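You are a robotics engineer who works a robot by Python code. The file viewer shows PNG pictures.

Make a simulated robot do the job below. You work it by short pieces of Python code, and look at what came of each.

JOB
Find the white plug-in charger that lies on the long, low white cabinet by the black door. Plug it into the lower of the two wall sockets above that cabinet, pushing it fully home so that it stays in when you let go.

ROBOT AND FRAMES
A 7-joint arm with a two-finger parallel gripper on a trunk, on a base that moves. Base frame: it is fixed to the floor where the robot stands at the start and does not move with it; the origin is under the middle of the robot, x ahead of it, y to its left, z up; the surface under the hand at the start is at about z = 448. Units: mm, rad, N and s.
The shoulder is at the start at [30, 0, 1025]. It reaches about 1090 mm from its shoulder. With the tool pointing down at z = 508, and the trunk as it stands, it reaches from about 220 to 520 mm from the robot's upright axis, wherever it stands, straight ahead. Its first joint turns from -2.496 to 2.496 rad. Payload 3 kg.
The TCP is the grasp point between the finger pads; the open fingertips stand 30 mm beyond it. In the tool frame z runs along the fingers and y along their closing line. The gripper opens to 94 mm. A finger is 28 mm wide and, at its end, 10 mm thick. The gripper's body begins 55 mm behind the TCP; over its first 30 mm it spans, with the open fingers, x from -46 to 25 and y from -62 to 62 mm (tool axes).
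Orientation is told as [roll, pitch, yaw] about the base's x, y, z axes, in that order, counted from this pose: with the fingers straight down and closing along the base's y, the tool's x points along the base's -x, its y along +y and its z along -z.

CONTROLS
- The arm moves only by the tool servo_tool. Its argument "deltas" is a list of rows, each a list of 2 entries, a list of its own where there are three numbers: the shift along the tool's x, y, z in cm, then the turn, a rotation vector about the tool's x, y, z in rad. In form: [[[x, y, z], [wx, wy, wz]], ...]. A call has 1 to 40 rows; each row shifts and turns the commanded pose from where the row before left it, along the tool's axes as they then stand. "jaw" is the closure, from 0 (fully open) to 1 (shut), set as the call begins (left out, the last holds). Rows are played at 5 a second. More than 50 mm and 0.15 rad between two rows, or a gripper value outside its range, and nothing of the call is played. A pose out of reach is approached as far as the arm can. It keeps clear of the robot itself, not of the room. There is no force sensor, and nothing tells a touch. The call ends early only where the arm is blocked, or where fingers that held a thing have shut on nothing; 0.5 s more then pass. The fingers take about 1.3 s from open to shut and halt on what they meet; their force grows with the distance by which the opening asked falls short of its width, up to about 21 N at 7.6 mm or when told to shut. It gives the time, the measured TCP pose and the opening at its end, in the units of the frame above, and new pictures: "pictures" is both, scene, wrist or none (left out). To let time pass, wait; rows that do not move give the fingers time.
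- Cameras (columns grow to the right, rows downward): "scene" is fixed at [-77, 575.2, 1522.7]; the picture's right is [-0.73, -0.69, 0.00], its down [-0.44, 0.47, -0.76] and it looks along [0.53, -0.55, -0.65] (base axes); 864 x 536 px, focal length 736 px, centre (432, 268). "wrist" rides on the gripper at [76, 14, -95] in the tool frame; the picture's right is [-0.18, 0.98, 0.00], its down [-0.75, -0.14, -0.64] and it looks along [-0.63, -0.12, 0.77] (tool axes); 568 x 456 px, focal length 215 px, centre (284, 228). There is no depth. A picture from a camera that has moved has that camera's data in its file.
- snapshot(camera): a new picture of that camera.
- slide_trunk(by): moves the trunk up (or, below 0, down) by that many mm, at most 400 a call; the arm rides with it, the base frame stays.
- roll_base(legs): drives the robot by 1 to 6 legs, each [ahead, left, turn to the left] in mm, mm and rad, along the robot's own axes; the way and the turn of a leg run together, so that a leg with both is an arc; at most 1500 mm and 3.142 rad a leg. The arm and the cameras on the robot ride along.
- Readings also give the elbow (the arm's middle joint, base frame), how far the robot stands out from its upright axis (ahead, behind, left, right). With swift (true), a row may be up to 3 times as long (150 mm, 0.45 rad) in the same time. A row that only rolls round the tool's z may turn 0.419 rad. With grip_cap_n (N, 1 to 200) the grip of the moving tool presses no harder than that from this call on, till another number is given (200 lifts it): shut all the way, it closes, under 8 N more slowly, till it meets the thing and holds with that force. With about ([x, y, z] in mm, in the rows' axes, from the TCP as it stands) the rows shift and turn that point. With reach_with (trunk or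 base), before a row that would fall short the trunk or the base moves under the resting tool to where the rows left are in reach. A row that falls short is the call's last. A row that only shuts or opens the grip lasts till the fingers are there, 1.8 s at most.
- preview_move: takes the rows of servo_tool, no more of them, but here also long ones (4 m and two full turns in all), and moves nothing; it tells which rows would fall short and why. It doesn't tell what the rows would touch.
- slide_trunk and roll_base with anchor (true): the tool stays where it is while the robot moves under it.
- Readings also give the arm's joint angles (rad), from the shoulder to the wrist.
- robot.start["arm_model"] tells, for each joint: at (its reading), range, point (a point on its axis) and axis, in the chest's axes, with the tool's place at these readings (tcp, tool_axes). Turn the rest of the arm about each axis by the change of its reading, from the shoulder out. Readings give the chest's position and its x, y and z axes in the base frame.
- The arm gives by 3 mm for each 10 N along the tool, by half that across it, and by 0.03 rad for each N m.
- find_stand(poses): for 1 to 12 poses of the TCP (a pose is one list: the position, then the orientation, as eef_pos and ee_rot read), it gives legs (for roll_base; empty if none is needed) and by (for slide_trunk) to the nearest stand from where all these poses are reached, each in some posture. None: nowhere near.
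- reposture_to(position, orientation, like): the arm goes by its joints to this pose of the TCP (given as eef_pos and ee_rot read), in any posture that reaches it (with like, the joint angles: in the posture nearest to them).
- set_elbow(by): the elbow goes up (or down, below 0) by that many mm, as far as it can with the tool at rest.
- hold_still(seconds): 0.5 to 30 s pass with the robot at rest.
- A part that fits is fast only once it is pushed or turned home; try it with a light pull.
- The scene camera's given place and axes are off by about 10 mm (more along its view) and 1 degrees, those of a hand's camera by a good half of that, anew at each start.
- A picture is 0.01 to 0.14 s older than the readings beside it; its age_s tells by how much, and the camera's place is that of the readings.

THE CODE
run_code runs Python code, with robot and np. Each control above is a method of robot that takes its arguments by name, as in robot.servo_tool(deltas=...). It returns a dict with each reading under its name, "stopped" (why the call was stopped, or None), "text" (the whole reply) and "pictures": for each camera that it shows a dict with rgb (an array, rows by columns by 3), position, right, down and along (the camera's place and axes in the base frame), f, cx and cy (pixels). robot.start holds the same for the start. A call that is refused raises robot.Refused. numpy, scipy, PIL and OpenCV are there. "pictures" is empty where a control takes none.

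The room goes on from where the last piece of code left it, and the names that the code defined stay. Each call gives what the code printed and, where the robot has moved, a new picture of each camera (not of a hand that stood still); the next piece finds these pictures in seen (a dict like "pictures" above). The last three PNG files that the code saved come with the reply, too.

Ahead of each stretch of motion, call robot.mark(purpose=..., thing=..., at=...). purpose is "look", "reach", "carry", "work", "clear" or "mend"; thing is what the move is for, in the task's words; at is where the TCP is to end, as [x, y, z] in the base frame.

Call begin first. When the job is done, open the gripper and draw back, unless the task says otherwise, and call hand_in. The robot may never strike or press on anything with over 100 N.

Request:
begin()

```text
The code runs in /workdir/runs/start0.
t: 0.0
eef_pos: [411.0, -311.1, 949.5]
ee_rot: [0.002, 0.002, 0.002]
opening: 93.8
joint angles: [0.719, 0.241, -0.047, 0.45, 0.124, 0.206, -0.757]
elbow: [325.4, -231.7, 1380.0]
trunk travel left (down, up): [-117.0, 273.0]
robot x, y, heading: [-0.6, -3.1, 0.001]
stands out: [477.0, 265.0, 235.0, 377.0]
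chest position: [1.6, -1.3, 1108.3]
chest axes: [[1.0, 0.0, -0.002], [0.0, 1.0, 0.0015], [0.002, -0.0015, 1.0]]
at 0 s; pictures: scene, wrist
```

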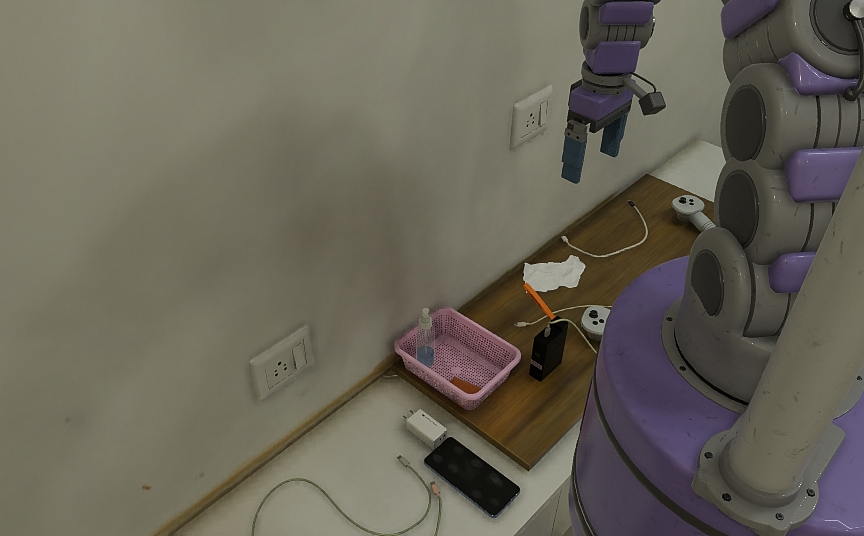

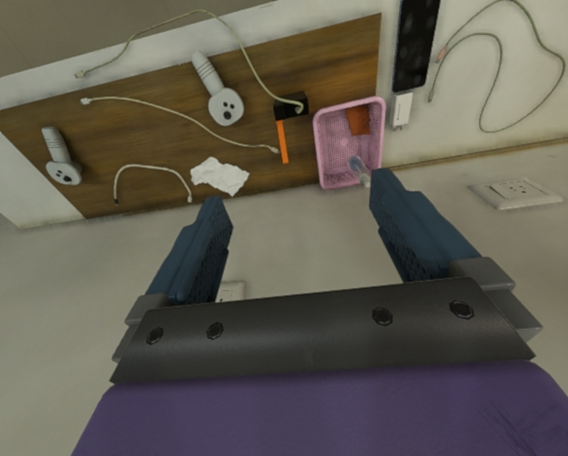

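```python
from PIL import Image
import cv2
print(robot.start.keys())
print(robot.start['text'])
print(robot.start['arm_model'])
for k,p in robot.start['pictures'].items():
    print(k,{a:b for a,b in p.items() if a!='rgb'})
def crop(p,box,s,name):
    im=Image.fromarray(p['rgb'] if isinstance(p,dict) else p).crop(box)
    im=im.resize((int(im.width*s),int(im.height*s)),Image.BICUBIC); im.save(name)
S0=robot.start['pictures']['scene'];W0=robot.start['pictures']['wrist']
crop(S0,(380,380,480,470),10,'a.png')
crop(S0,(235,310,335,410),9,'b.png')
crop(W0,(360,60,568,230),5,'c.png')
```

```text
dict_keys(['stopped', 'text', 't', 'eef_pos', 'ee_rot', 'opening', 'joint angles', 'elbow', 'trunk travel left (down, up)', 'robot x, y, heading', 'stands out', 'chest position', 'chest axes', 'pictures', 'arm_model'])
t: 0.0
eef_pos: [411.0, -311.1, 949.5]
ee_rot: [0.002, 0.002, 0.002]
opening: 93.8
joint angles: [0.719, 0.241, -0.047, 0.45, 0.124, 0.206, -0.757]
elbow: [325.4, -231.7, 1380.0]
trunk travel left (down, up): [-117.0, 273.0]
robot x, y, heading: [-0.6, -3.1, 0.001]
stands out: [477.0, 265.0, 235.0, 377.0]
chest position: [1.6, -1.3, 1108.3]
chest axes: [[1.0, 0.0, -0.002], [0.0, 1.0, 0.0015], [0.002, -0.0015, 1.0]]
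{'at': [0.71942, 0.24033, -0.04782, 0.45029, 0.12374, 0.20665, -0.75712], 'range': [[-2.46091, 2.46091], [-0.41888, 0.64577], [-0.62832, 0.62832], [-0.29671, 0.64577], [-2.86234, 2.86234], [-0.68068, 0.68068], [-3.00197, 3.00197]], 'point': [[28.0, 1.6, -84.1], [63.5, -29.6, 127.7], [133.1, -86.2, 230.3], [321.6, -227.7, 271.9], [350.6, -255.0, 216.5], [406.9, -308.1, 38.1], [407.1, -308.2, -21.9]], 'axis': [[0.002, -0.0015, -1.0], [1.9767, 2.2567, 0.0004], [1.1329, -0.9921, -1.3162], [2.4346, 3.1608, -0.2869], [0.4247, -0.4008, -0.8117], [2.0602, 2.1807, 0.0011], [0.0029, -0.0022, -1.0]], 'slides': [False, False, False, False, False, False, False], 'tcp': [407.5, -308.5, -156.9], 'tool_axes': [[-1.0, -0.0001, -0.0029], [-0.0001, 1.0, -0.0022], [0.0029, -0.0022, -1.0]]}
scene {'position': array([ -77. ,  575.2, 1522.7]), 'right': array([-0.7254, -0.6883,  0.    ]), 'down': array([-0.4441,  0.468 , -0.764 ]), 'along': array([ 0.5259, -0.5542, -0.6452]), 'f': 736.3, 'cx': 432.0, 'cy': 268.0, 'age_s': 0.032}
wrist {'position': array([ 334.3, -297.2, 1045. ]), 'right': array([ 1.839e-01,  9.829e-01, -3.000e-04]), 'down': array([ 0.7536, -0.1408,  0.6421]), 'along': array([ 0.631 , -0.1184, -0.7667]), 'f': 214.6, 'cx': 284.0, 'cy': 228.0, 'age_s': 0.039}
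at 0 s; pictures: a.png, b.png, c.png
```

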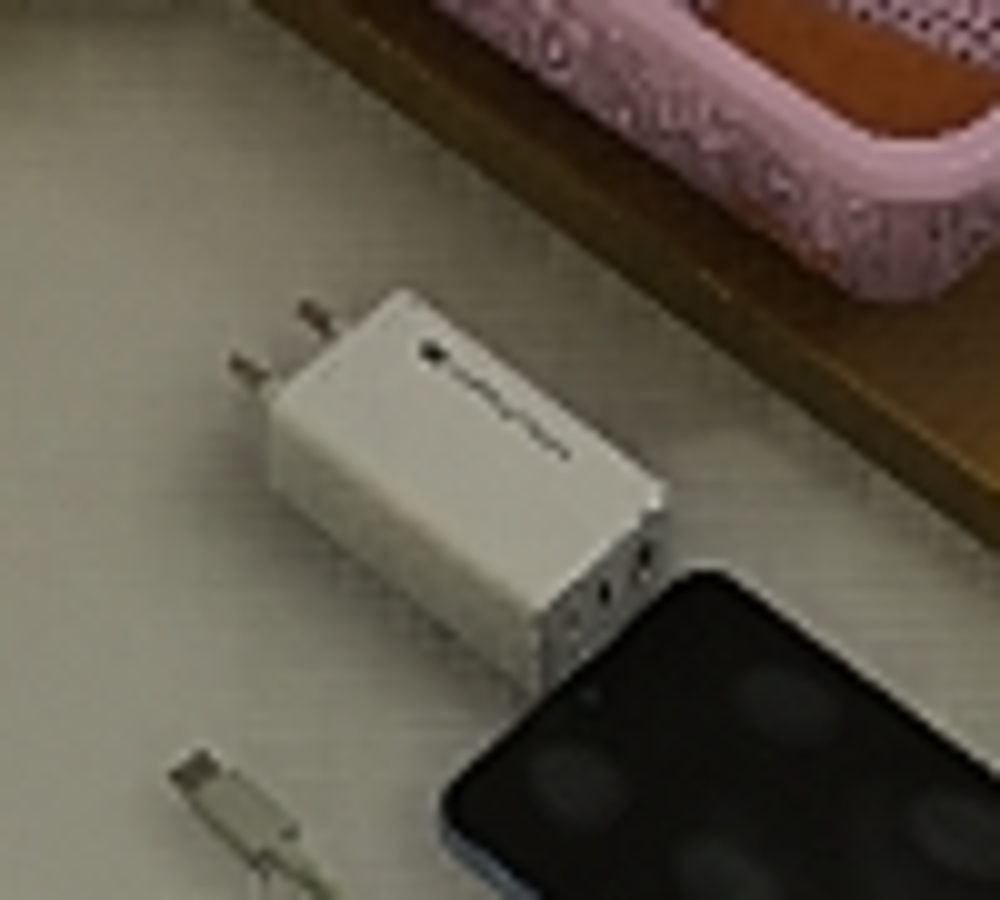

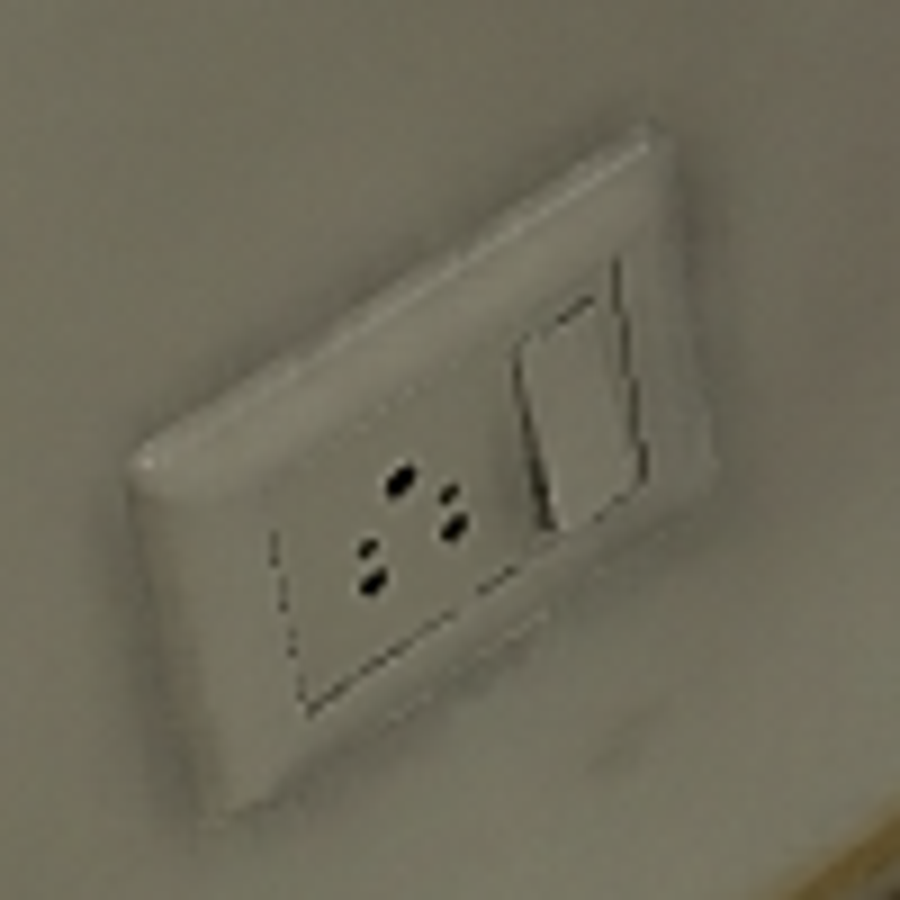

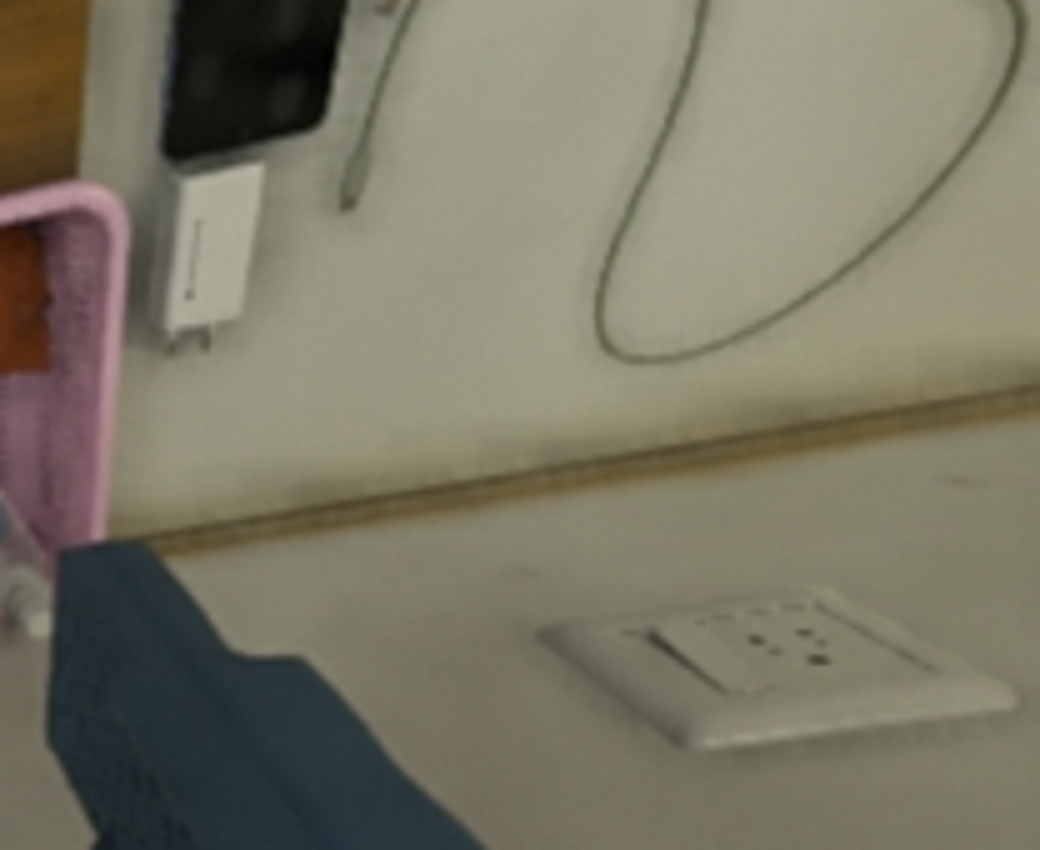

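```python
from scipy.spatial.transform import Rotation as Rot
np.set_printoptions(precision=3,suppress=True)
def ray(p,u,v):
    d=p['along']+p['right']*(u-p['cx'])/p['f']+p['down']*(v-p['cy'])/p['f']
    return np.array(p['position'],float),d/np.linalg.norm(d)
def tri(*rays):
    A=np.zeros((3,3));b=np.zeros(3)
    for o,d in rays:
        M=np.eye(3)-np.outer(d,d);A+=M;b+=M@o
    x=np.linalg.solve(A,b)
    return x,[round(float(np.linalg.norm(np.cross(x-o,d))),2) for o,d in rays]
def onplane(p,u,v,ax,val):
    o,d=ray(p,u,v);return o+d*(val-o[ax])/d[ax]
def proj(p,X):
    d=np.array(X,float)-p['position'];z=d@p['along']
    return np.array([p['cx']+p['f']*(d@p['right'])/z,p['cy']+p['f']*(d@p['down'])/z]).T
sa=lambda x,y:(380+x/10,380+y/10)
sb=lambda x,y:(235+x/9,310+y/9)
wc=lambda x,y:(360+x/5,60+y/5)
pairs={'c_front_right':(sa(405,288),wc(166,333)),'c_front_left':(sa(270,410),wc(240,318)),'c_back_right':(sa(668,490),wc(180,177)),'c_back_left':(sa(535,615),wc(265,163)),
'pinR':(sa(302,305),wc(170,353)),'pinL':(sa(233,358),wc(205,348)),
'earth':(sb(401,481),wc(820,660)),'LL':(sb(374,582),wc(805,633)),'LR':(sb(454,527),wc(757,640)),'UL':(sb(368,548),wc(822,643)),'UR':(sb(449,493),wc(774,651)),
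'pTL':(sb(135,462),wc(1018,700)),'pTR':(sb(655,130),wc(695,748))}
for k,(s,w) in pairs.items(): print(k,*tri(ray(S0,*s),ray(W0,*w)))
print('other socket',*tri(ray(S0,513,148),ray(W0,244,282)))
crop(S0,(490,70,580,160),9,'a.png')
crop(W0,(0,0,568,456),2,'b.png')
crop(S0,(0,0,864,536),2,'c.png')
```

```text
c_front_right [541.366 -44.816 441.961] [0.55, 0.55]
c_front_left [540.472  -7.929 441.485] [1.06, 1.06]
c_back_right [472.578 -45.818 439.902] [2.42, 2.42]
c_back_left [471.952  -8.081 441.93 ] [0.75, 0.75]
pinR [557.984 -35.652 429.715] [0.84, 0.84]
pinL [558.42  -17.723 430.247] [0.67, 0.67]
earth [655.907 160.399 644.839] [2.56, 2.56]
LL [655.863 169.602 625.223] [2.33, 2.33]
LR [656.354 151.294 624.649] [2.27, 2.27]
UL [655.808 169.414 634.107] [2.27, 2.27]
UR [656.281 151.12  633.885] [2.47, 2.47]
pTL [661.972 206.148 680.858] [2.1, 2.1]
pTR [663.965  91.627 678.915] [3.41, 3.41]
other socket [ 672.123 -442.142  778.08 ] [5.66, 5.66]
at 0 s; pictures: a.png, b.png, c.png
```

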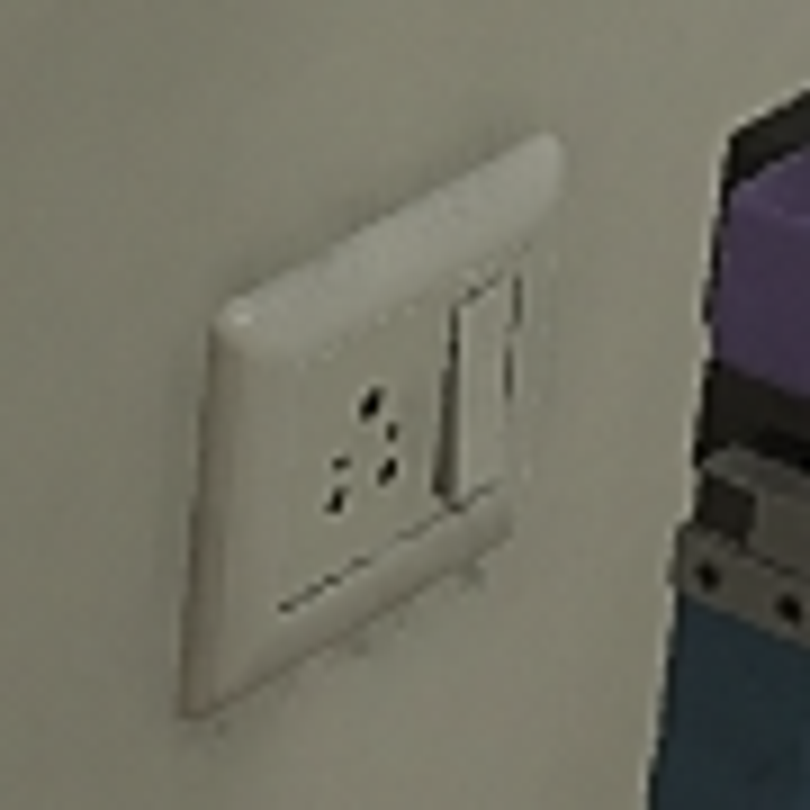

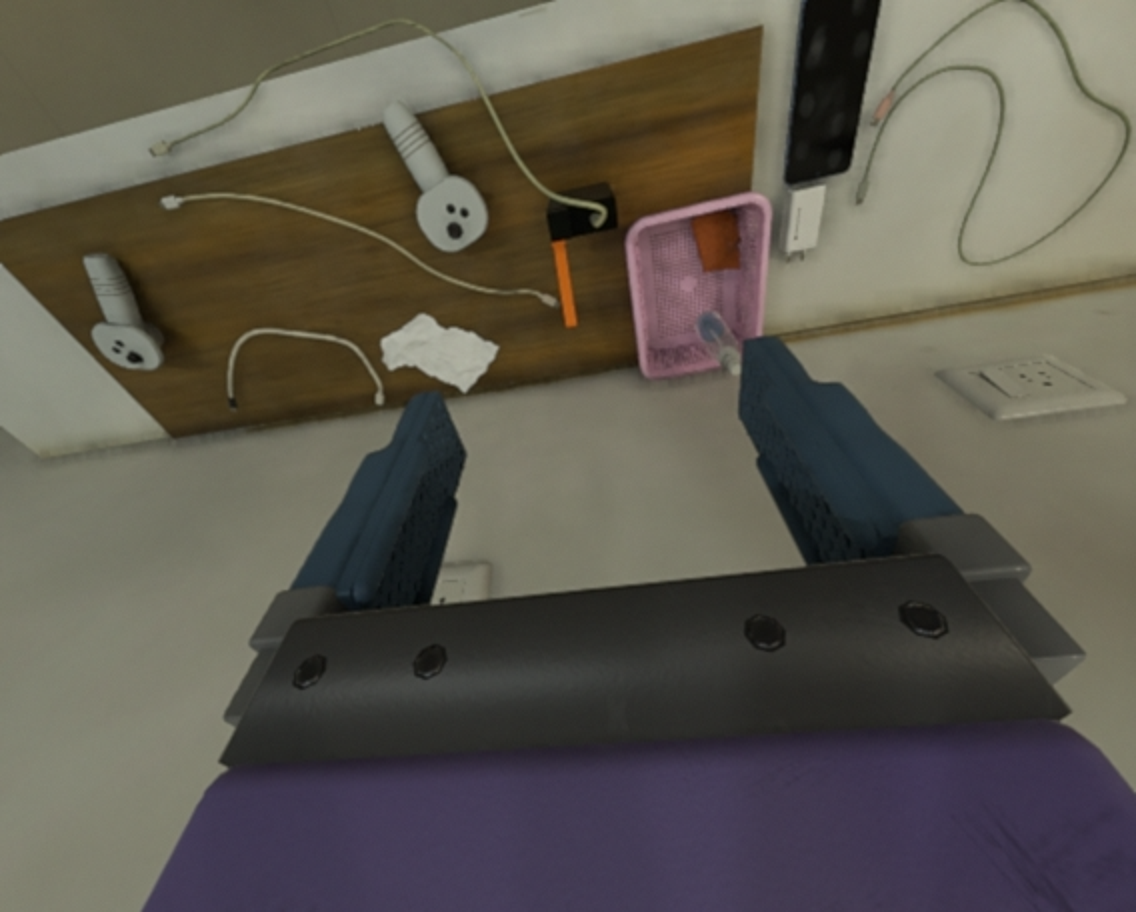

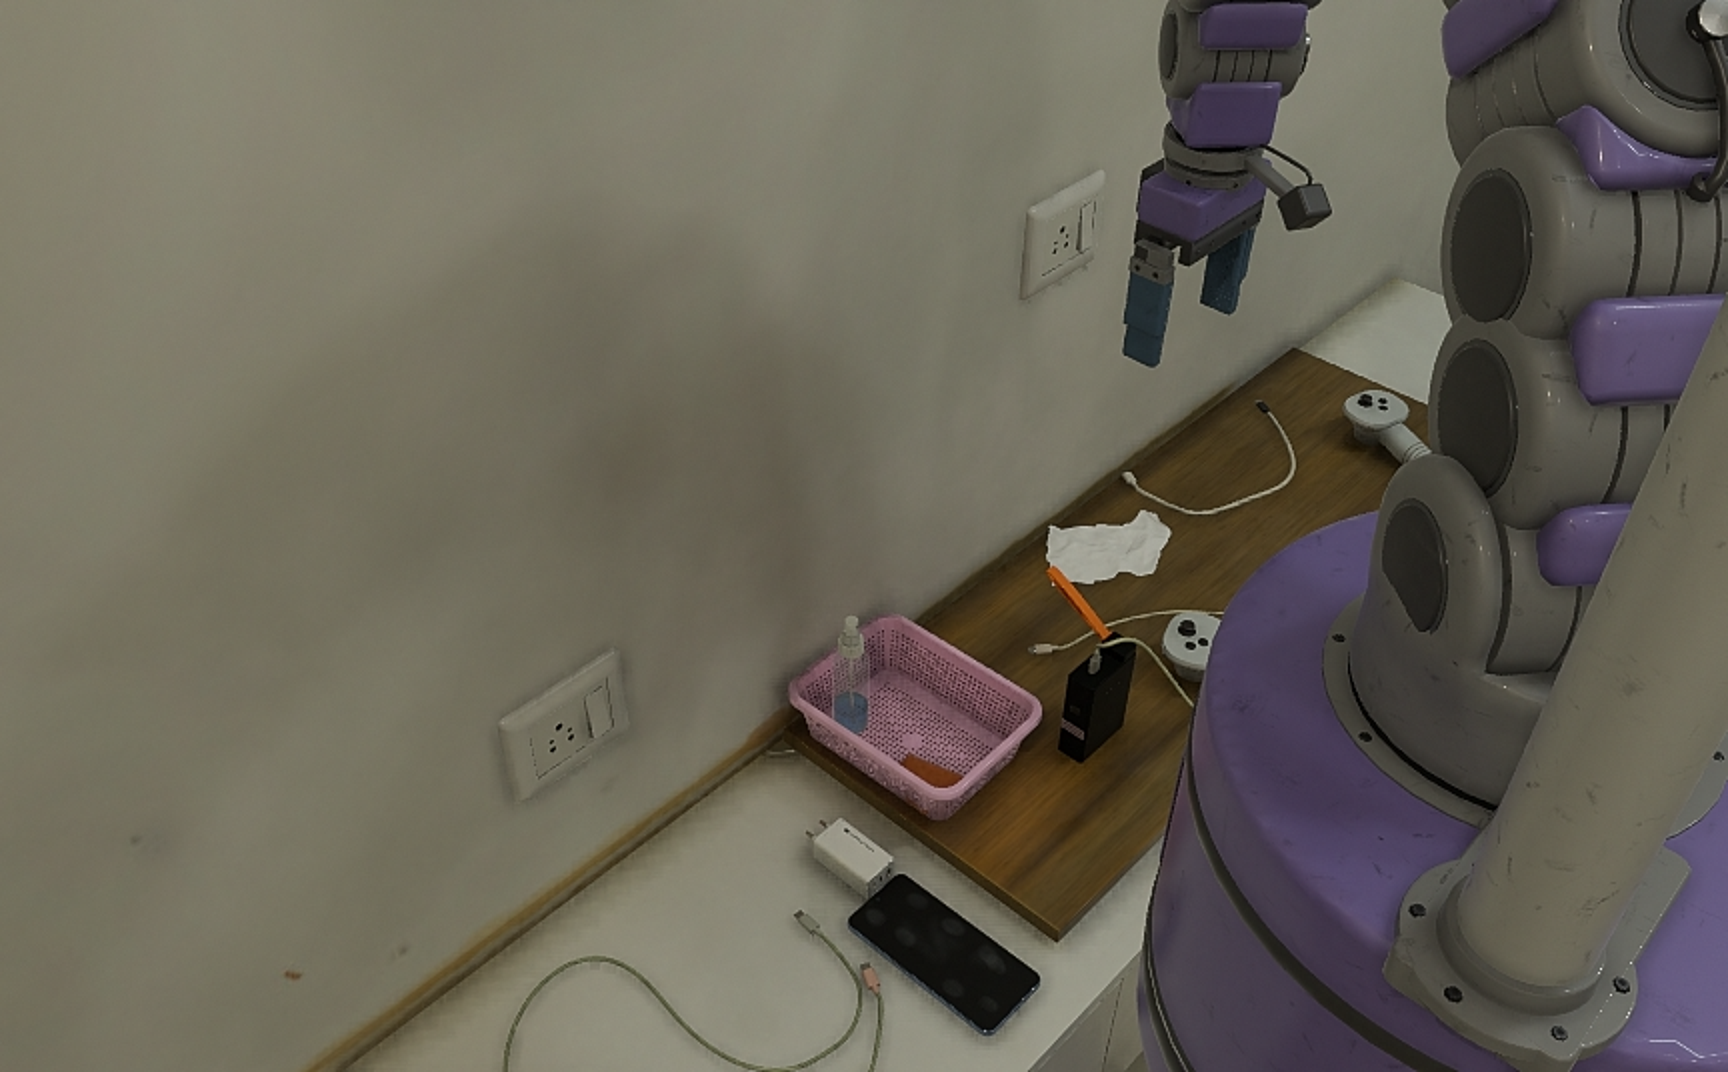

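```python
h=lambda x,y:(x/2,y/2)
pairs2={'board corner':(h(1058,933),h(762,26)),'basket near left':(h(938,797),h(765,198)),'basket near right':(h(1038,712),h(632,228)),'usb tip':(h(797,913),h(859,204)),'orange tip':(h(1052,570),h(572,326)),'blackplug':(h(1258,403),h(233,408)),'board far':(h(1294,348),h(173,438)),'cab far':(h(1400,279),h(40,457)),'stain':(h(292,974),wc(958,481)),'phone fl':(h(848,919),wc(322,128))}
for k,(s,w) in pairs2.items(): print(k,*tri(ray(S0,*s),ray(W0,*w)))
R0=np.diag([-1.,1,-1])
def Rof(rpy): return Rot.from_euler('xyz',rpy).as_matrix()@R0
cur=robot.start
def rows_to(p0,Ra,p1,Rb,n=None,step=30.,ease=True):
    p0=np.array(p0,float);p1=np.array(p1,float)
    rv=Rot.from_matrix(Ra.T@Rb).as_rotvec()
    if n is None: n=int(max(1,np.ceil(max(np.linalg.norm(p1-p0)/step,np.linalg.norm(rv)/0.09))))
    s=np.linspace(0,1,n+1)
    if ease and n>3: s=0.5*s+0.5*(3*s**2-2*s**3)
    rows=[]
    for i in range(n):
        Ri=Ra@Rot.from_rotvec(rv*s[i]).as_matrix()
        rows.append([list(Ri.T@(p1-p0)*(s[i+1]-s[i])/10),list(rv*(s[i+1]-s[i]))])
    return rows
for tilt in (0.35,0.52):
    Rg=Rof([0,-tilt,0]);print(Rg)
    rows=rows_to(cur['eef_pos'],Rof(cur['ee_rot']),[490,-27,640],Rg,n=1)+rows_to([490,-27,640],Rg,[495,-27,460],Rg,n=1)+rows_to([495,-27,460],Rg,[550,160,650],Rg,n=1)+rows_to([550,160,650],Rg,[620,160,650],Rg,n=1)
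    print(robot.preview_move(deltas=rows)['text'])
# gripper in the scene picture
T=np.array(cur['eef_pos']);R=Rof(cur['ee_rot'])
im=cv2.resize(S0['rgb'][40:200,540:680],None,fx=6,fy=6,interpolation=cv2.INTER_CUBIC)
for q in ([14,47,30],[-14,47,30],[14,57,30],[-14,57,30],[14,-47,30],[-14,-47,30],[76,14,-95],[25,62,-55],[-46,62,-55],[25,-62,-55]):
    u=(proj(S0,T+R@q)-[540,40])*6
    cv2.circle(im,(int(u[0]),int(u[1])),3,(255,0,0),-1)
Image.fromarray(im).save('a.png')
```

```text
board corner [319.169 -92.083 429.304] [2.97, 2.97]
basket near left [463.721 -94.809 489.073] [2.93, 2.93]
basket near right [ 467.691 -244.124  481.886] [2.25, 2.25]
usb tip [505.714  47.05  421.053] [0.57, 0.57]
orange tip [ 531.534 -330.285  572.143] [1.64, 1.64]
blackplug [  671.443 -1009.962   355.055] [6.15, 6.15]
board far [  731.449 -1218.475   321.621] [7.25, 7.25]
cab far [  659.023 -1352.618   423.283] [11.98, 11.98]
stain [714.775 396.907 468.006] [19.8, 19.8]
phone fl [465.232  23.32  427.004] [0.79, 0.79]
[[-0.939  0.     0.343]
 [ 0.     1.     0.   ]
 [-0.343  0.    -0.939]]
would fall short: row 2 (row 2: joint 2 at its end (1 is at the shoulder); short by 27.0 mm and 0.0 rad; another posture of the arm reaches the last pose; with reach_with the robot looks for a place from which the rows are in reach)
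[[-0.868  0.     0.497]
 [ 0.     1.     0.   ]
 [-0.497  0.    -0.868]]
would fall short: row 2, 3 (row 2: joint 2 at its end (1 is at the shoulder); short by 41.0 mm and 0.0 rad; another posture of the arm reaches the last pose; with reach_with the robot looks for a place from which the rows are in reach)
at 0 s; pictures: scene, wrist, a.png
```

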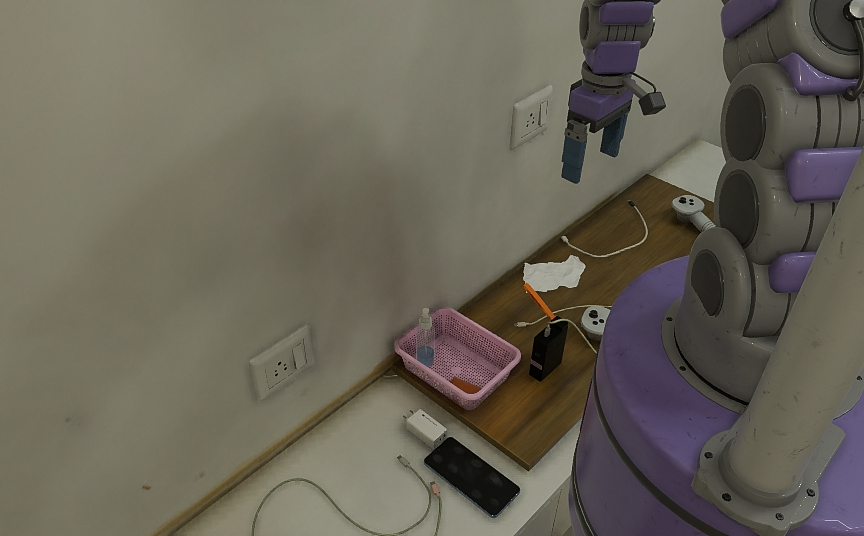

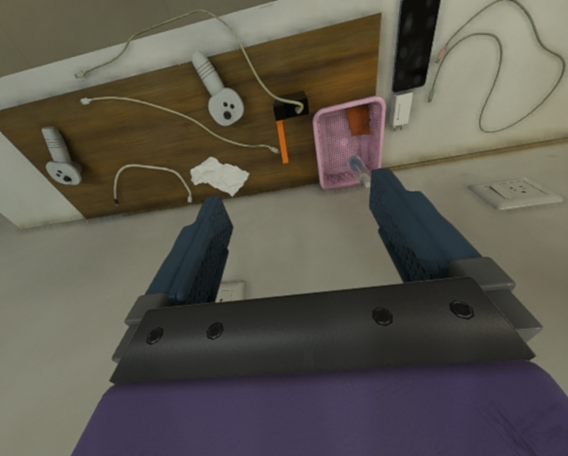

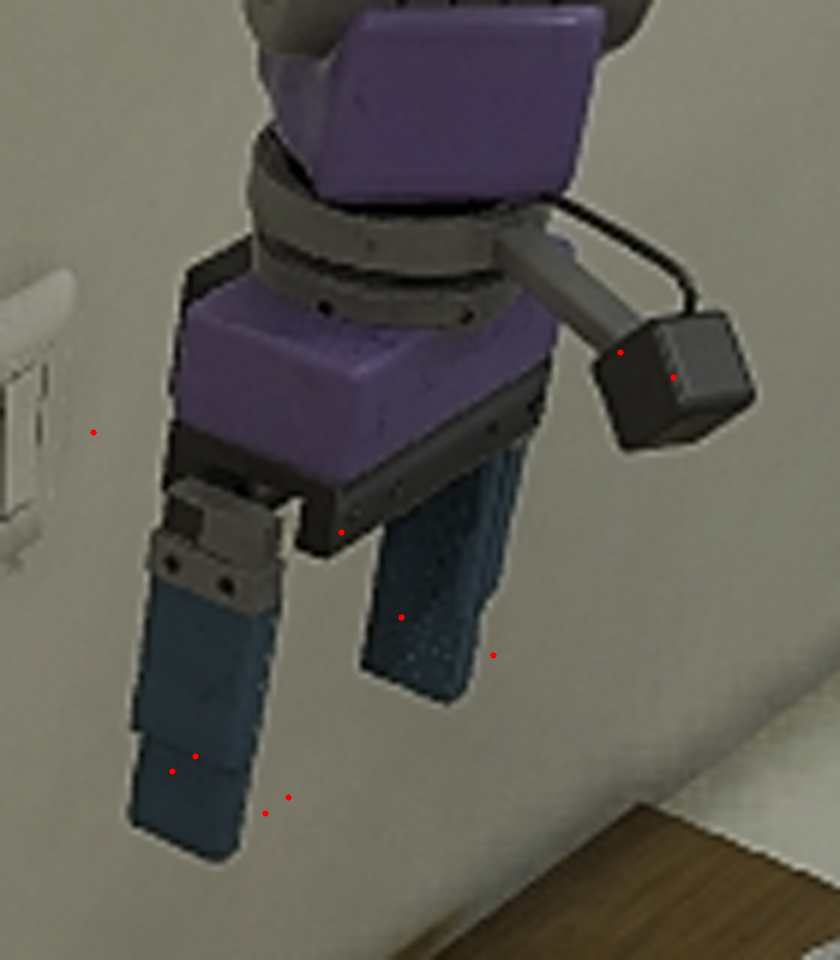

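```python
for tilt in (0.26,0.35,0.44,0.52):
    print(tilt,robot.find_stand(poses=[[490,-27,455,0,-tilt,0],[480,-27,620,0,-tilt,0],[550,160,650,0,-tilt,0],[620,160,650,0,-tilt,0]])['text'])
from scipy.optimize import least_squares
AM=robot.start['arm_model']
def fk(q,full=False):
    Rm=np.eye(3);t=np.zeros(3);pts=[]
    for i in range(7):
        p=np.array(AM['point'][i]);pts.append(Rm@p+t)
        Ri=Rot.from_rotvec(np.array(AM['axis'][i])*(q[i]-AM['at'][i])).as_matrix()
        t=t+Rm@(p-Ri@p);Rm=Rm@Ri
    out=(Rm@np.array(AM['tcp'])+t,Rm@np.array(AM['tool_axes']).T)
    return out+(np.array(pts),) if full else out
rng=np.array(AM['range'])
def ik(p,Rt,chest,q0):
    def f(q):
        a,b=fk(q);return np.r_[a+chest-p,300*Rot.from_matrix(b.T@Rt).as_rotvec(),2*q[2]]
    s=least_squares(f,q0,bounds=(rng[:,0],rng[:,1]));return s.x,np.linalg.norm(s.fun[:6])
for dz in (0,-60,-90):
  for P in ([490,-27,460],[550,160,650],[610,160,650]):
    q,e=ik(np.array(P),Rof([0,-0.4,0]),np.array(cur['chest position'])+[0,0,dz],np.array(AM['at']))
    print(dz,P,q,round(e,1),fk(q,True)[2][3]+np.array(cur['chest position'])+[0,0,dz])
```

```text
0.26 legs: []
by: -100.0
0.35 legs: []
by: -100.0
0.44 legs: []
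by: -100.0
0.52 legs: []
by: -100.0
0 [490, -27, 460] [ 0.101  0.646 -0.023  0.196 -0.099  0.015  0.039] 91.3 [325.058 -17.865 981.203]
0 [550, 160, 650] [-0.254  0.549  0.     0.271  1.801 -0.033 -1.567] 0.0 [ 375.781   93.373 1062.645]
0 [610, 160, 650] [-0.29   0.615  0.008  0.146  2.842 -0.111 -2.603] 12.1 [ 334.887   91.512 1005.264]
-60 [490, -27, 460] [ 0.127  0.646 -0.031  0.184 -0.026  0.026 -0.046] 34.0 [324.718 -22.543 921.269]
-60 [550, 160, 650] [-0.254  0.476  0.     0.339  1.307 -0.033 -1.07 ] 0.0 [ 405.141  101.301 1074.983]
-60 [610, 160, 650] [-0.25   0.509  0.     0.279  2.432 -0.049 -2.205] 0.0 [ 394.097   96.846 1041.326]
-90 [490, -27, 460] [ 0.148  0.646 -0.029  0.177  0.155  0.034 -0.248] 5.8 [324.11  -29.425 891.265]
-90 [550, 160, 650] [-0.257  0.444  0.     0.366  1.186 -0.035 -0.945] 0.0 [ 412.545  104.629 1077.71 ]
-90 [610, 160, 650] [-0.239  0.471  0.     0.317  2.236 -0.038 -2.017] 0.0 [ 407.863   96.119 1049.601]
at 0 s; pictures: scene, wrist
```

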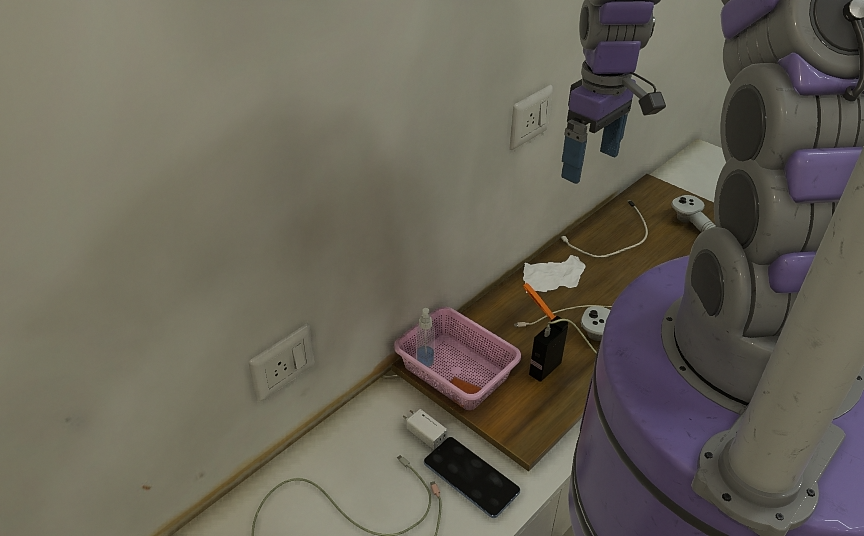

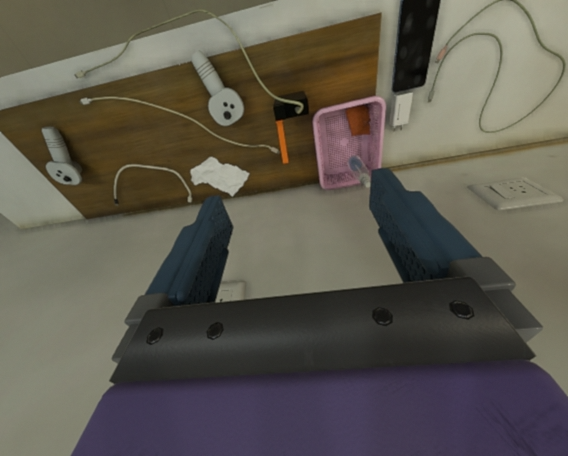

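```python
for tilt in (0.0,0.1,0.2,0.6,0.7):
  q=np.array(AM['at'])
  for P in ([480,-27,620],[495,-27,460],[560,160,650],[610,160,650]):
    ch=np.array(cur['chest position'])+[0,0,-110]
    q,e=ik(np.array(P),Rof([0,-tilt,0]),ch,q)
    print(tilt,P,q,round(e,1),fk(q,True)[2][5]+ch)
```

```text
0.0 [480, -27, 620] [ 0.068  0.431 -0.     0.373  0.004  0.12  -0.072] 0.0 [479.992 -27.038 815.001]
0.0 [495, -27, 460] [ 0.078  0.646 -0.007  0.097 -0.005  0.267 -0.06 ] 12.6 [484.843 -26.433 664.273]
0.0 [560, 160, 650] [-0.287  0.448 -0.     0.248  0.003  0.269  0.285] 0.0 [560.006 159.964 845.001]
0.0 [610, 160, 650] [-0.251  0.536 -0.009  0.069  0.001  0.418  0.268] 3.5 [606.321 158.953 846.363]
0.1 [480, -27, 620] [ 0.075  0.429 -0.     0.394  0.049  0.061 -0.123] 0.0 [460.522 -27.038 814.026]
0.1 [495, -27, 460] [ 0.08   0.646 -0.006  0.111  0.006  0.221 -0.072] 2.7 [473.572 -26.91  656.06 ]
0.1 [560, 160, 650] [-0.301  0.435 -0.     0.282 -0.048  0.205  0.339] 0.0 [540.54  159.965 844.028]
0.1 [610, 160, 650] [-0.274  0.484 -0.     0.169 -0.032  0.306  0.292] 0.0 [590.539 159.965 844.028]
0.2 [480, -27, 620] [ 0.025  0.431  0.     0.416 -0.513 -0.004  0.489] 0.0 [441.272 -27.032 811.117]
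0.2 [495, -27, 460] [ 0.074  0.629 -0.     0.157  0.039  0.144 -0.108] 0.0 [456.25  -27.038 651.112]
0.2 [560, 160, 650] [-0.319  0.428 -0.     0.31  -0.144  0.145  0.444] 0.0 [521.271 159.967 841.117]
0.2 [610, 160, 650] [-0.287  0.463  0.     0.219 -0.086  0.229  0.349] 0.0 [571.268 159.965 841.116]
0.6 [480, -27, 620] [ 0.08   0.464  0.     0.448 -0.078 -0.212 -0.003] 0.0 [369.889 -27.038 780.938]
0.6 [495, -27, 460] [ 0.066  0.639 -0.     0.215 -0.166 -0.078  0.108] 0.0 [384.893 -27.038 620.941]
0.6 [560, 160, 650] [-0.304  0.435 -0.     0.378  0.598 -0.101 -0.322] 0.0 [449.879 159.963 810.931]
0.6 [610, 160, 650] [-0.253  0.451  0.     0.326  0.963 -0.057 -0.745] 0.0 [499.866 159.971 810.922]
0.7 [480, -27, 620] [ 0.083  0.478  0.     0.448 -0.078 -0.261 -0.008] 0.0 [354.372 -27.038 769.142]
0.7 [495, -27, 460] [ 0.095  0.646 -0.011  0.219 -0.118 -0.122  0.049] 4.1 [369.339 -26.939 613.505]
0.7 [560, 160, 650] [-0.323  0.444 -0.     0.381  0.5   -0.146 -0.208] 0.0 [434.366 159.962 799.136]
0.7 [610, 160, 650] [-0.277  0.457  0.     0.327  0.69  -0.093 -0.455] 0.0 [484.358 159.965 799.13 ]
at 0 s; pictures: none, as the robot has not moved
```

```python
views=[]
def keep(r,pics=None):
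    global cur
    cur=r;pics=pics or r['pictures']
    views.append(dict(T=np.array(r['eef_pos'],float),R=Rof(r['ee_rot']),op=r['opening'],S=pics.get('scene'),W=pics.get('wrist'),r=r))
    print(len(views)-1,r['text'])
def snaps(): return {c:robot.snapshot(camera=c)['pictures'][c] for c in ('scene','wrist')}
keep(robot.start)
robot.mark(purpose='reach',thing='white plug-in charger',at=[505,-25,640])
r=robot.slide_trunk(by=-105);keep(r,snaps())
cmdP=np.array([505,-25,640.]);cmdR=Rof([0,-0.13,0])
rows=rows_to(cur['eef_pos'],Rof(cur['ee_rot']),cmdP,cmdR,step=32)
pv=robot.preview_move(deltas=rows)['text'];print(pv)
if 'would fall short: row' not in pv:
    keep(robot.servo_tool(deltas=rows,jaw=0.33,pictures='both'))
for v in views: print(v['S']['position'],v['S']['along'],v['R'].T@(v['W']['position']-v['T']),v['R'].T@v['W']['along'])
```

```text
0 t: 0.0
eef_pos: [411.0, -311.1, 949.5]
ee_rot: [0.002, 0.002, 0.002]
opening: 93.8
joint angles: [0.719, 0.241, -0.047, 0.45, 0.124, 0.206, -0.757]
elbow: [325.4, -231.7, 1380.0]
trunk travel left (down, up): [-117.0, 273.0]
robot x, y, heading: [-0.6, -3.1, 0.001]
stands out: [477.0, 265.0, 235.0, 377.0]
chest position: [1.6, -1.3, 1108.3]
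chest axes: [[1.0, 0.0, -0.002], [0.0, 1.0, 0.0015], [0.002, -0.0015, 1.0]]
1 t: 1.8
eef_pos: [411.4, -311.3, 844.5]
ee_rot: [0.002, 0.002, 0.002]
opening: 93.8
joint angles: [0.721, 0.241, -0.049, 0.45, 0.127, 0.208, -0.759]
elbow: [322.9, -231.1, 1273.2]
trunk travel left (down, up): [-12.0, 378.0]
robot x, y, heading: [-0.6, -3.1, 0.001]
stands out: [478.0, 265.0, 235.0, 377.0]
chest position: [2.1, -0.7, 1004.0]
chest axes: [[1.0, 0.0, -0.002], [0.0, 1.0, 0.0016], [0.002, -0.0016, 1.0]]
every row is in reach
2 t: 5.4
eef_pos: [505.7, -24.3, 640.5]
ee_rot: [-0.002, -0.134, 0.0]
opening: 63.2
joint angles: [0.024, 0.387, 0.045, 0.475, 0.367, -0.021, -0.475]
elbow: [449.9, -27.2, 1100.8]
joints allow a turn about the tool's z of: [5.236, -5.236]
trunk travel left (down, up): [-12.0, 378.0]
robot x, y, heading: [-0.6, -3.1, 0.001]
stands out: [543.0, 265.0, 235.0, 235.0]
chest position: [2.0, 0.1, 1003.5]
chest axes: [[1.0, 0.0, -0.0027], [0.0, 1.0, -0.0003], [0.0027, 0.0003, 1.0]]
[ -77.   575.2 1522.7] [ 0.526 -0.554 -0.645] [ 76.863  14.244 -95.318] [-0.632 -0.121  0.765]
[ -77.   575.2 1522.7] [ 0.526 -0.554 -0.645] [ 75.46  14.94 -94.52] [-0.631 -0.12   0.767]
[ -77.   575.2 1522.7] [ 0.526 -0.554 -0.645] [ 76.808  14.21  -94.941] [-0.631 -0.119  0.766]
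at 5 s; pictures: scene, wrist
```

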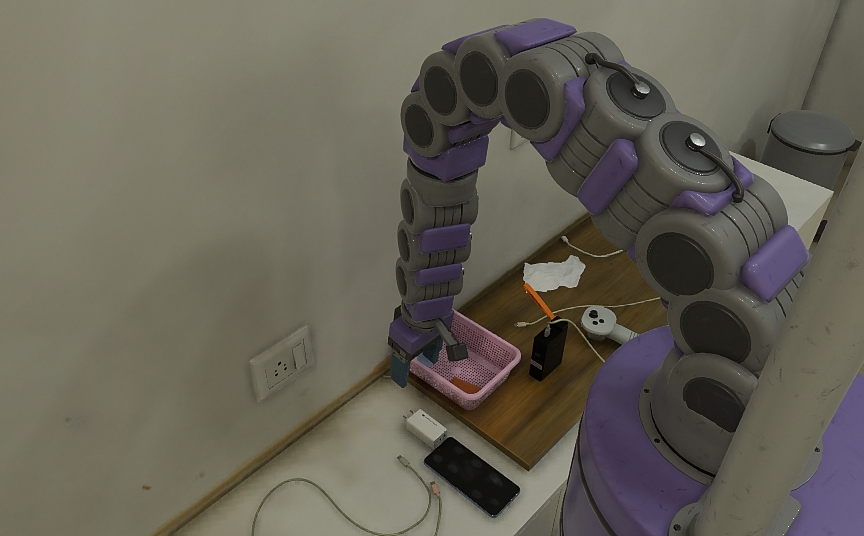

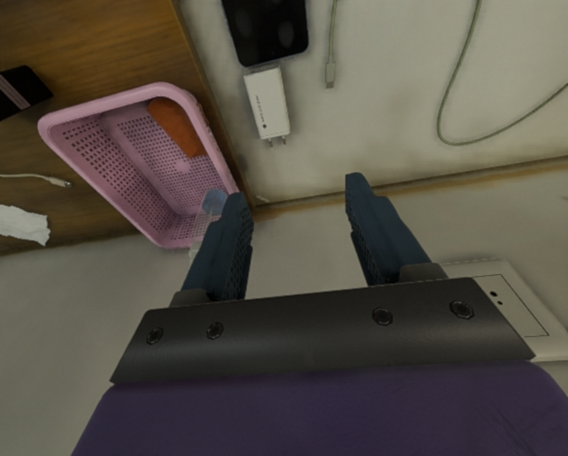

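```python
for v in views: print(v['W']['position'],[list(v['W'][k]) for k in ('right','down','along')])
crop(views[2]['W'],(220,50,350,160),8,'a.png')
crop(views[1]['W'],(368,60,568,260),5,'b.png')
crop(views[2]['S'],(370,290,490,470),6,'c.png')
```

```text
[ 334.3 -297.2 1045. ] [[np.float64(0.1839), np.float64(0.9829), np.float64(-0.0003)], [np.float64(0.7536), np.float64(-0.1408), np.float64(0.6421)], [np.float64(0.631), np.float64(-0.1184), np.float64(-0.7667)]]
[ 336.1 -296.7  939.2] [[np.float64(0.1835), np.float64(0.983), np.float64(0.0004)], [np.float64(0.755), np.float64(-0.1412), np.float64(0.6403)], [np.float64(0.6296), np.float64(-0.1172), np.float64(-0.768)]]
[416.9  -9.9 724.3] [[np.float64(0.1849), np.float64(0.9825), np.float64(0.0231)], [np.float64(0.6603), np.float64(-0.1416), np.float64(0.7375)], [np.float64(0.7279), np.float64(-0.121), np.float64(-0.675)]]
at 5 s; pictures: a.png, b.png, c.png
```

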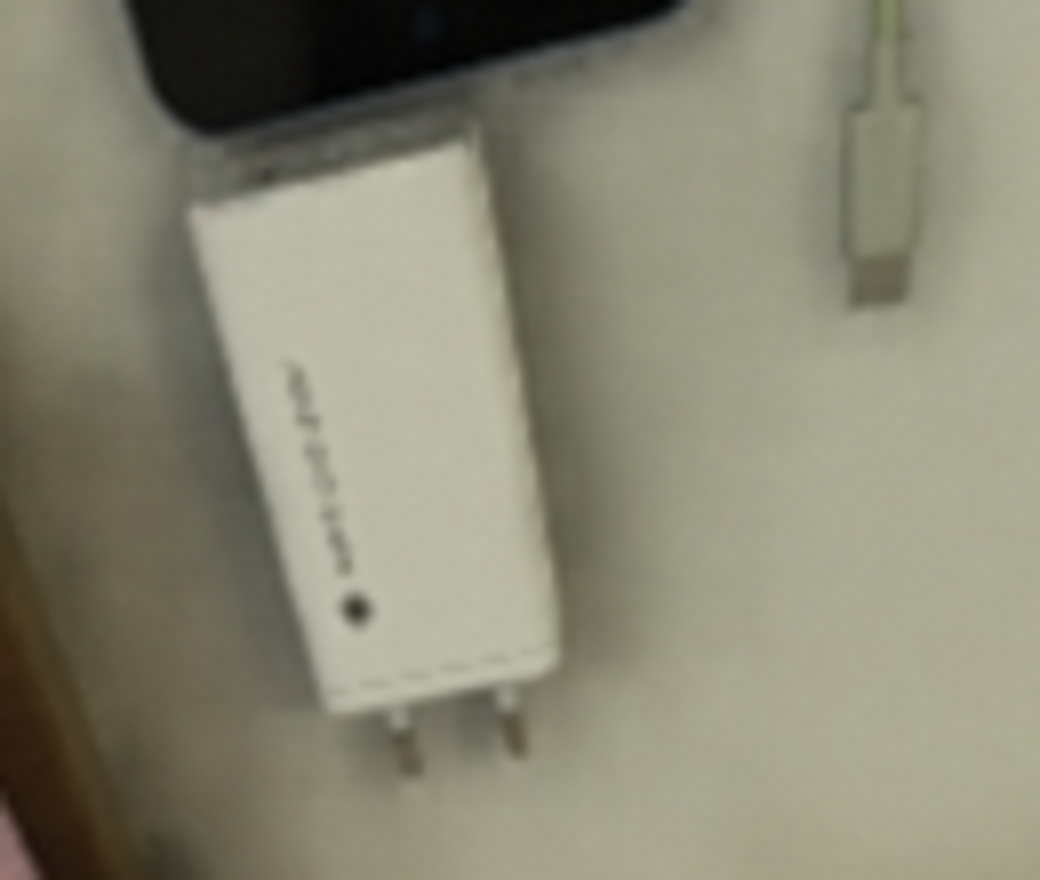

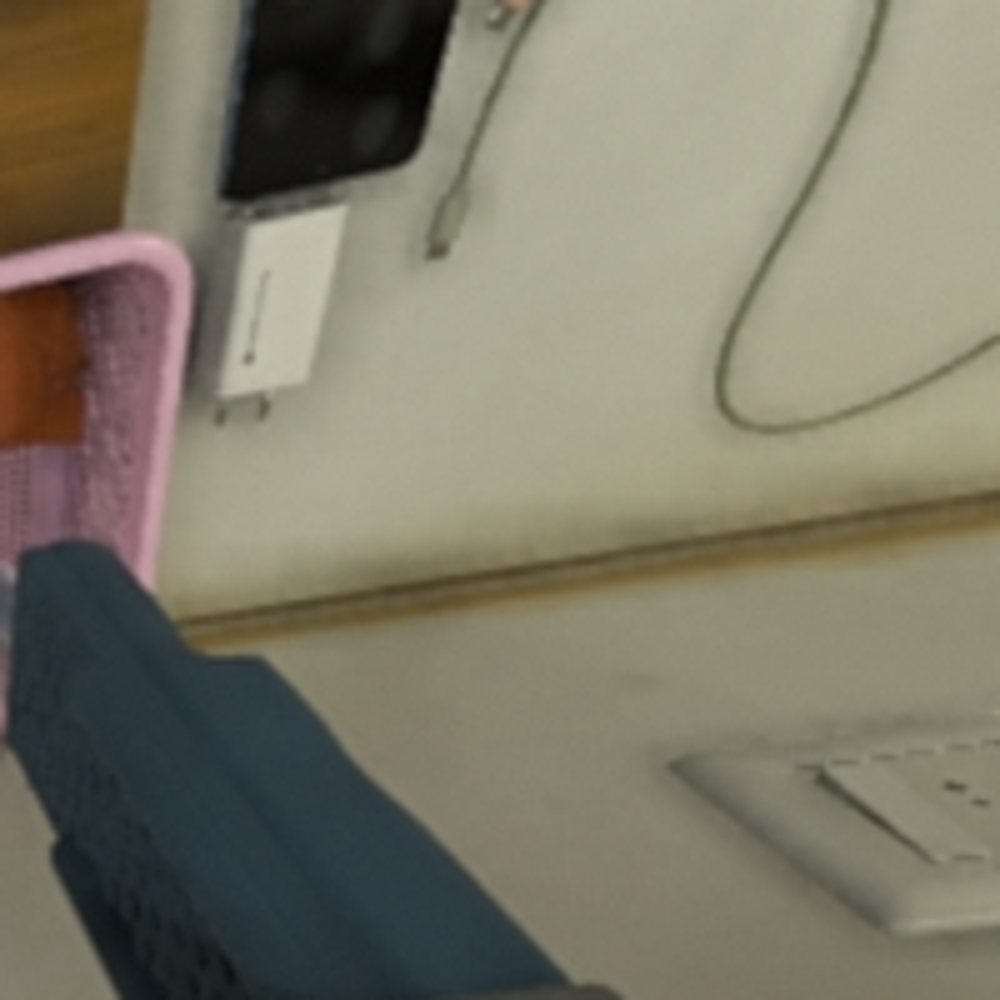

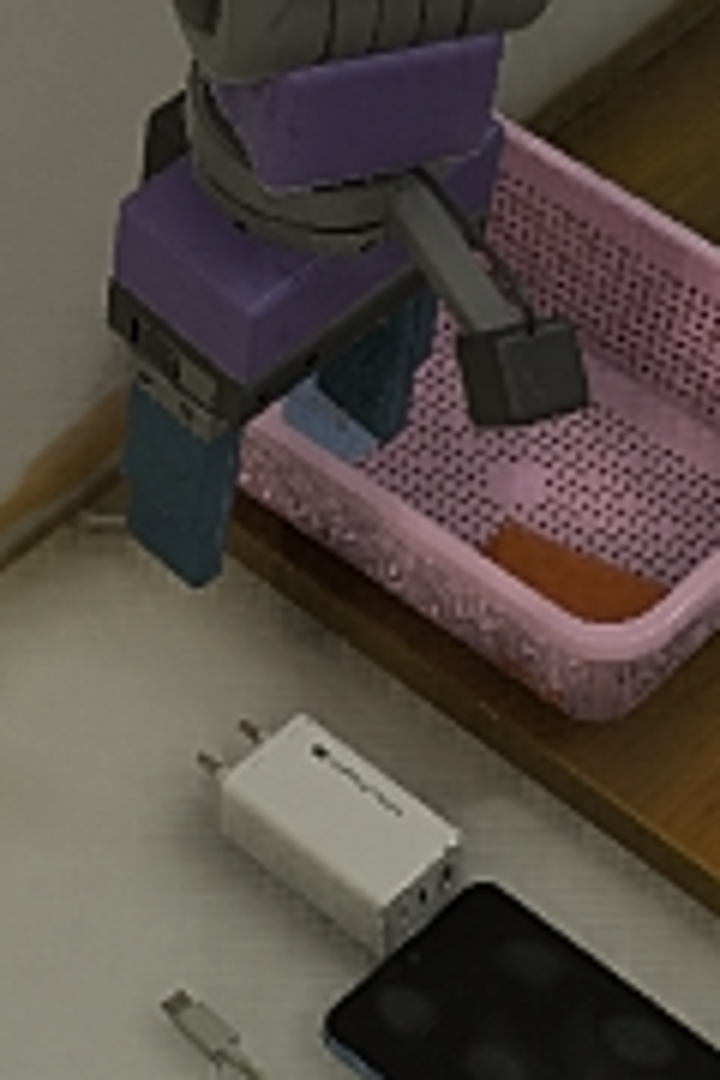

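```python
def blob(p,u,v,r=3,it=3):
    g=p['rgb'].astype(float).mean(2)
    for _ in range(it):
        y,x=np.mgrid[max(0,int(v-r-2)):min(g.shape[0],int(v+r+3)),max(0,int(u-r-2)):min(g.shape[1],int(u+r+3))]
        d=np.hypot(x+.5-u,y+.5-v);a=g[y,x]
        bg=np.median(a[(d>r-0.5)&(d<r+1.5)]);w=np.clip(bg-a,0,None)*(d<=r)
        w=np.clip(w-0.2*w.max(),0,None)
        u,v=(w*(x+.5)).sum()/w.sum(),(w*(y+.5)).sum()/w.sum()
    return (u,v)
Sm=dict(S0);Sm['rgb']=np.mean([v['S']['rgb'] for v in views[:3]],0).astype(np.uint8)
W1,W2=views[1]['W'],views[2]['W']
w1=lambda x,y:(368+x/5,60+y/5);w2=lambda x,y:(220+x/8,50+y/8)
obs=[] # (name, cam, view, uv, sigma)
def add(n,s=0.7,**k):
    for c,uv in k.items(): obs.append((n,c[0],int(c[1:]),np.array(uv,float),s))
add('logo',0.3,S0=blob(Sm,*sa(432,352),2),W0=wc(189,296),W1=w1(249,358),W2=blob(W2,*w2(356,609),3))
add('cFR',S0=sa(405,288),W0=wc(166,333),W1=w1(220,398),W2=w2(330,715),s=1)
add('cFL',S0=sa(270,410),W0=wc(240,318),W1=w1(307,382),W2=w2(560,668),s=1)
add('cBR',S0=sa(668,490),W0=wc(180,177),W1=w1(243,222),W2=w2(188,210),s=1)
add('cBL',S0=sa(535,615),W0=wc(265,163),W1=w1(348,203),W2=w2(475,135),s=1)
add('pinR',S0=sa(302,305),W0=wc(170,353),W1=w1(219,424),W2=w2(413,777))
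add('pinL',S0=sa(233,358),W0=wc(205,348),W1=w1(263,418),W2=w2(518,758))
add('usb',S0=sa(183,760),W0=wc(347,210),W1=w1(436,258),W2=w2(877,305))
for k in ('earth','LL','LR','UL','UR'):
    add(k,0.3,S0=blob(Sm,*pairs[k][0],2.2),W0=pairs[k][1])
add('LR',0.4,W1=w1(955,787));add('UR',0.4,W1=w1(980,802))
add('LL',0.3,W2=blob(W2,493.5,294,4));add('UL',0.3,W2=blob(W2,500,303,3))
add('board',S0=h(1058,933),W0=h(762,26))
add('orange',S0=h(1052,570),W0=h(572,326),s=1.5)
add('boardfar',S0=h(1294,348),W0=h(173,438),s=1.5)
print(obs[-10:])
crop(W0,(130,150,500,360),3.5,'a.png');crop(W2,(130,150,500,360),3.5,'b.png');crop(W1,(0,0,568,330),2.5,'c.png')
```

```text
[('LR', 'W', 1, array([559. , 217.4]), 0.4), ('UR', 'W', 1, array([564. , 220.4]), 0.4), ('LL', 'W', 2, array([493.592, 294.035]), 0.3), ('UL', 'W', 2, array([500.042, 302.993]), 0.3), ('board', 'S', 0, array([529. , 466.5]), 0.7), ('board', 'W', 0, array([381.,  13.]), 0.7), ('orange', 'S', 0, array([526., 285.]), 1.5), ('orange', 'W', 0, array([286., 163.]), 1.5), ('boardfar', 'S', 0, array([647., 174.]), 1.5), ('boardfar', 'W', 0, array([ 86.5, 219. ]), 1.5)]
at 5 s; pictures: a.png, b.png, c.png
```

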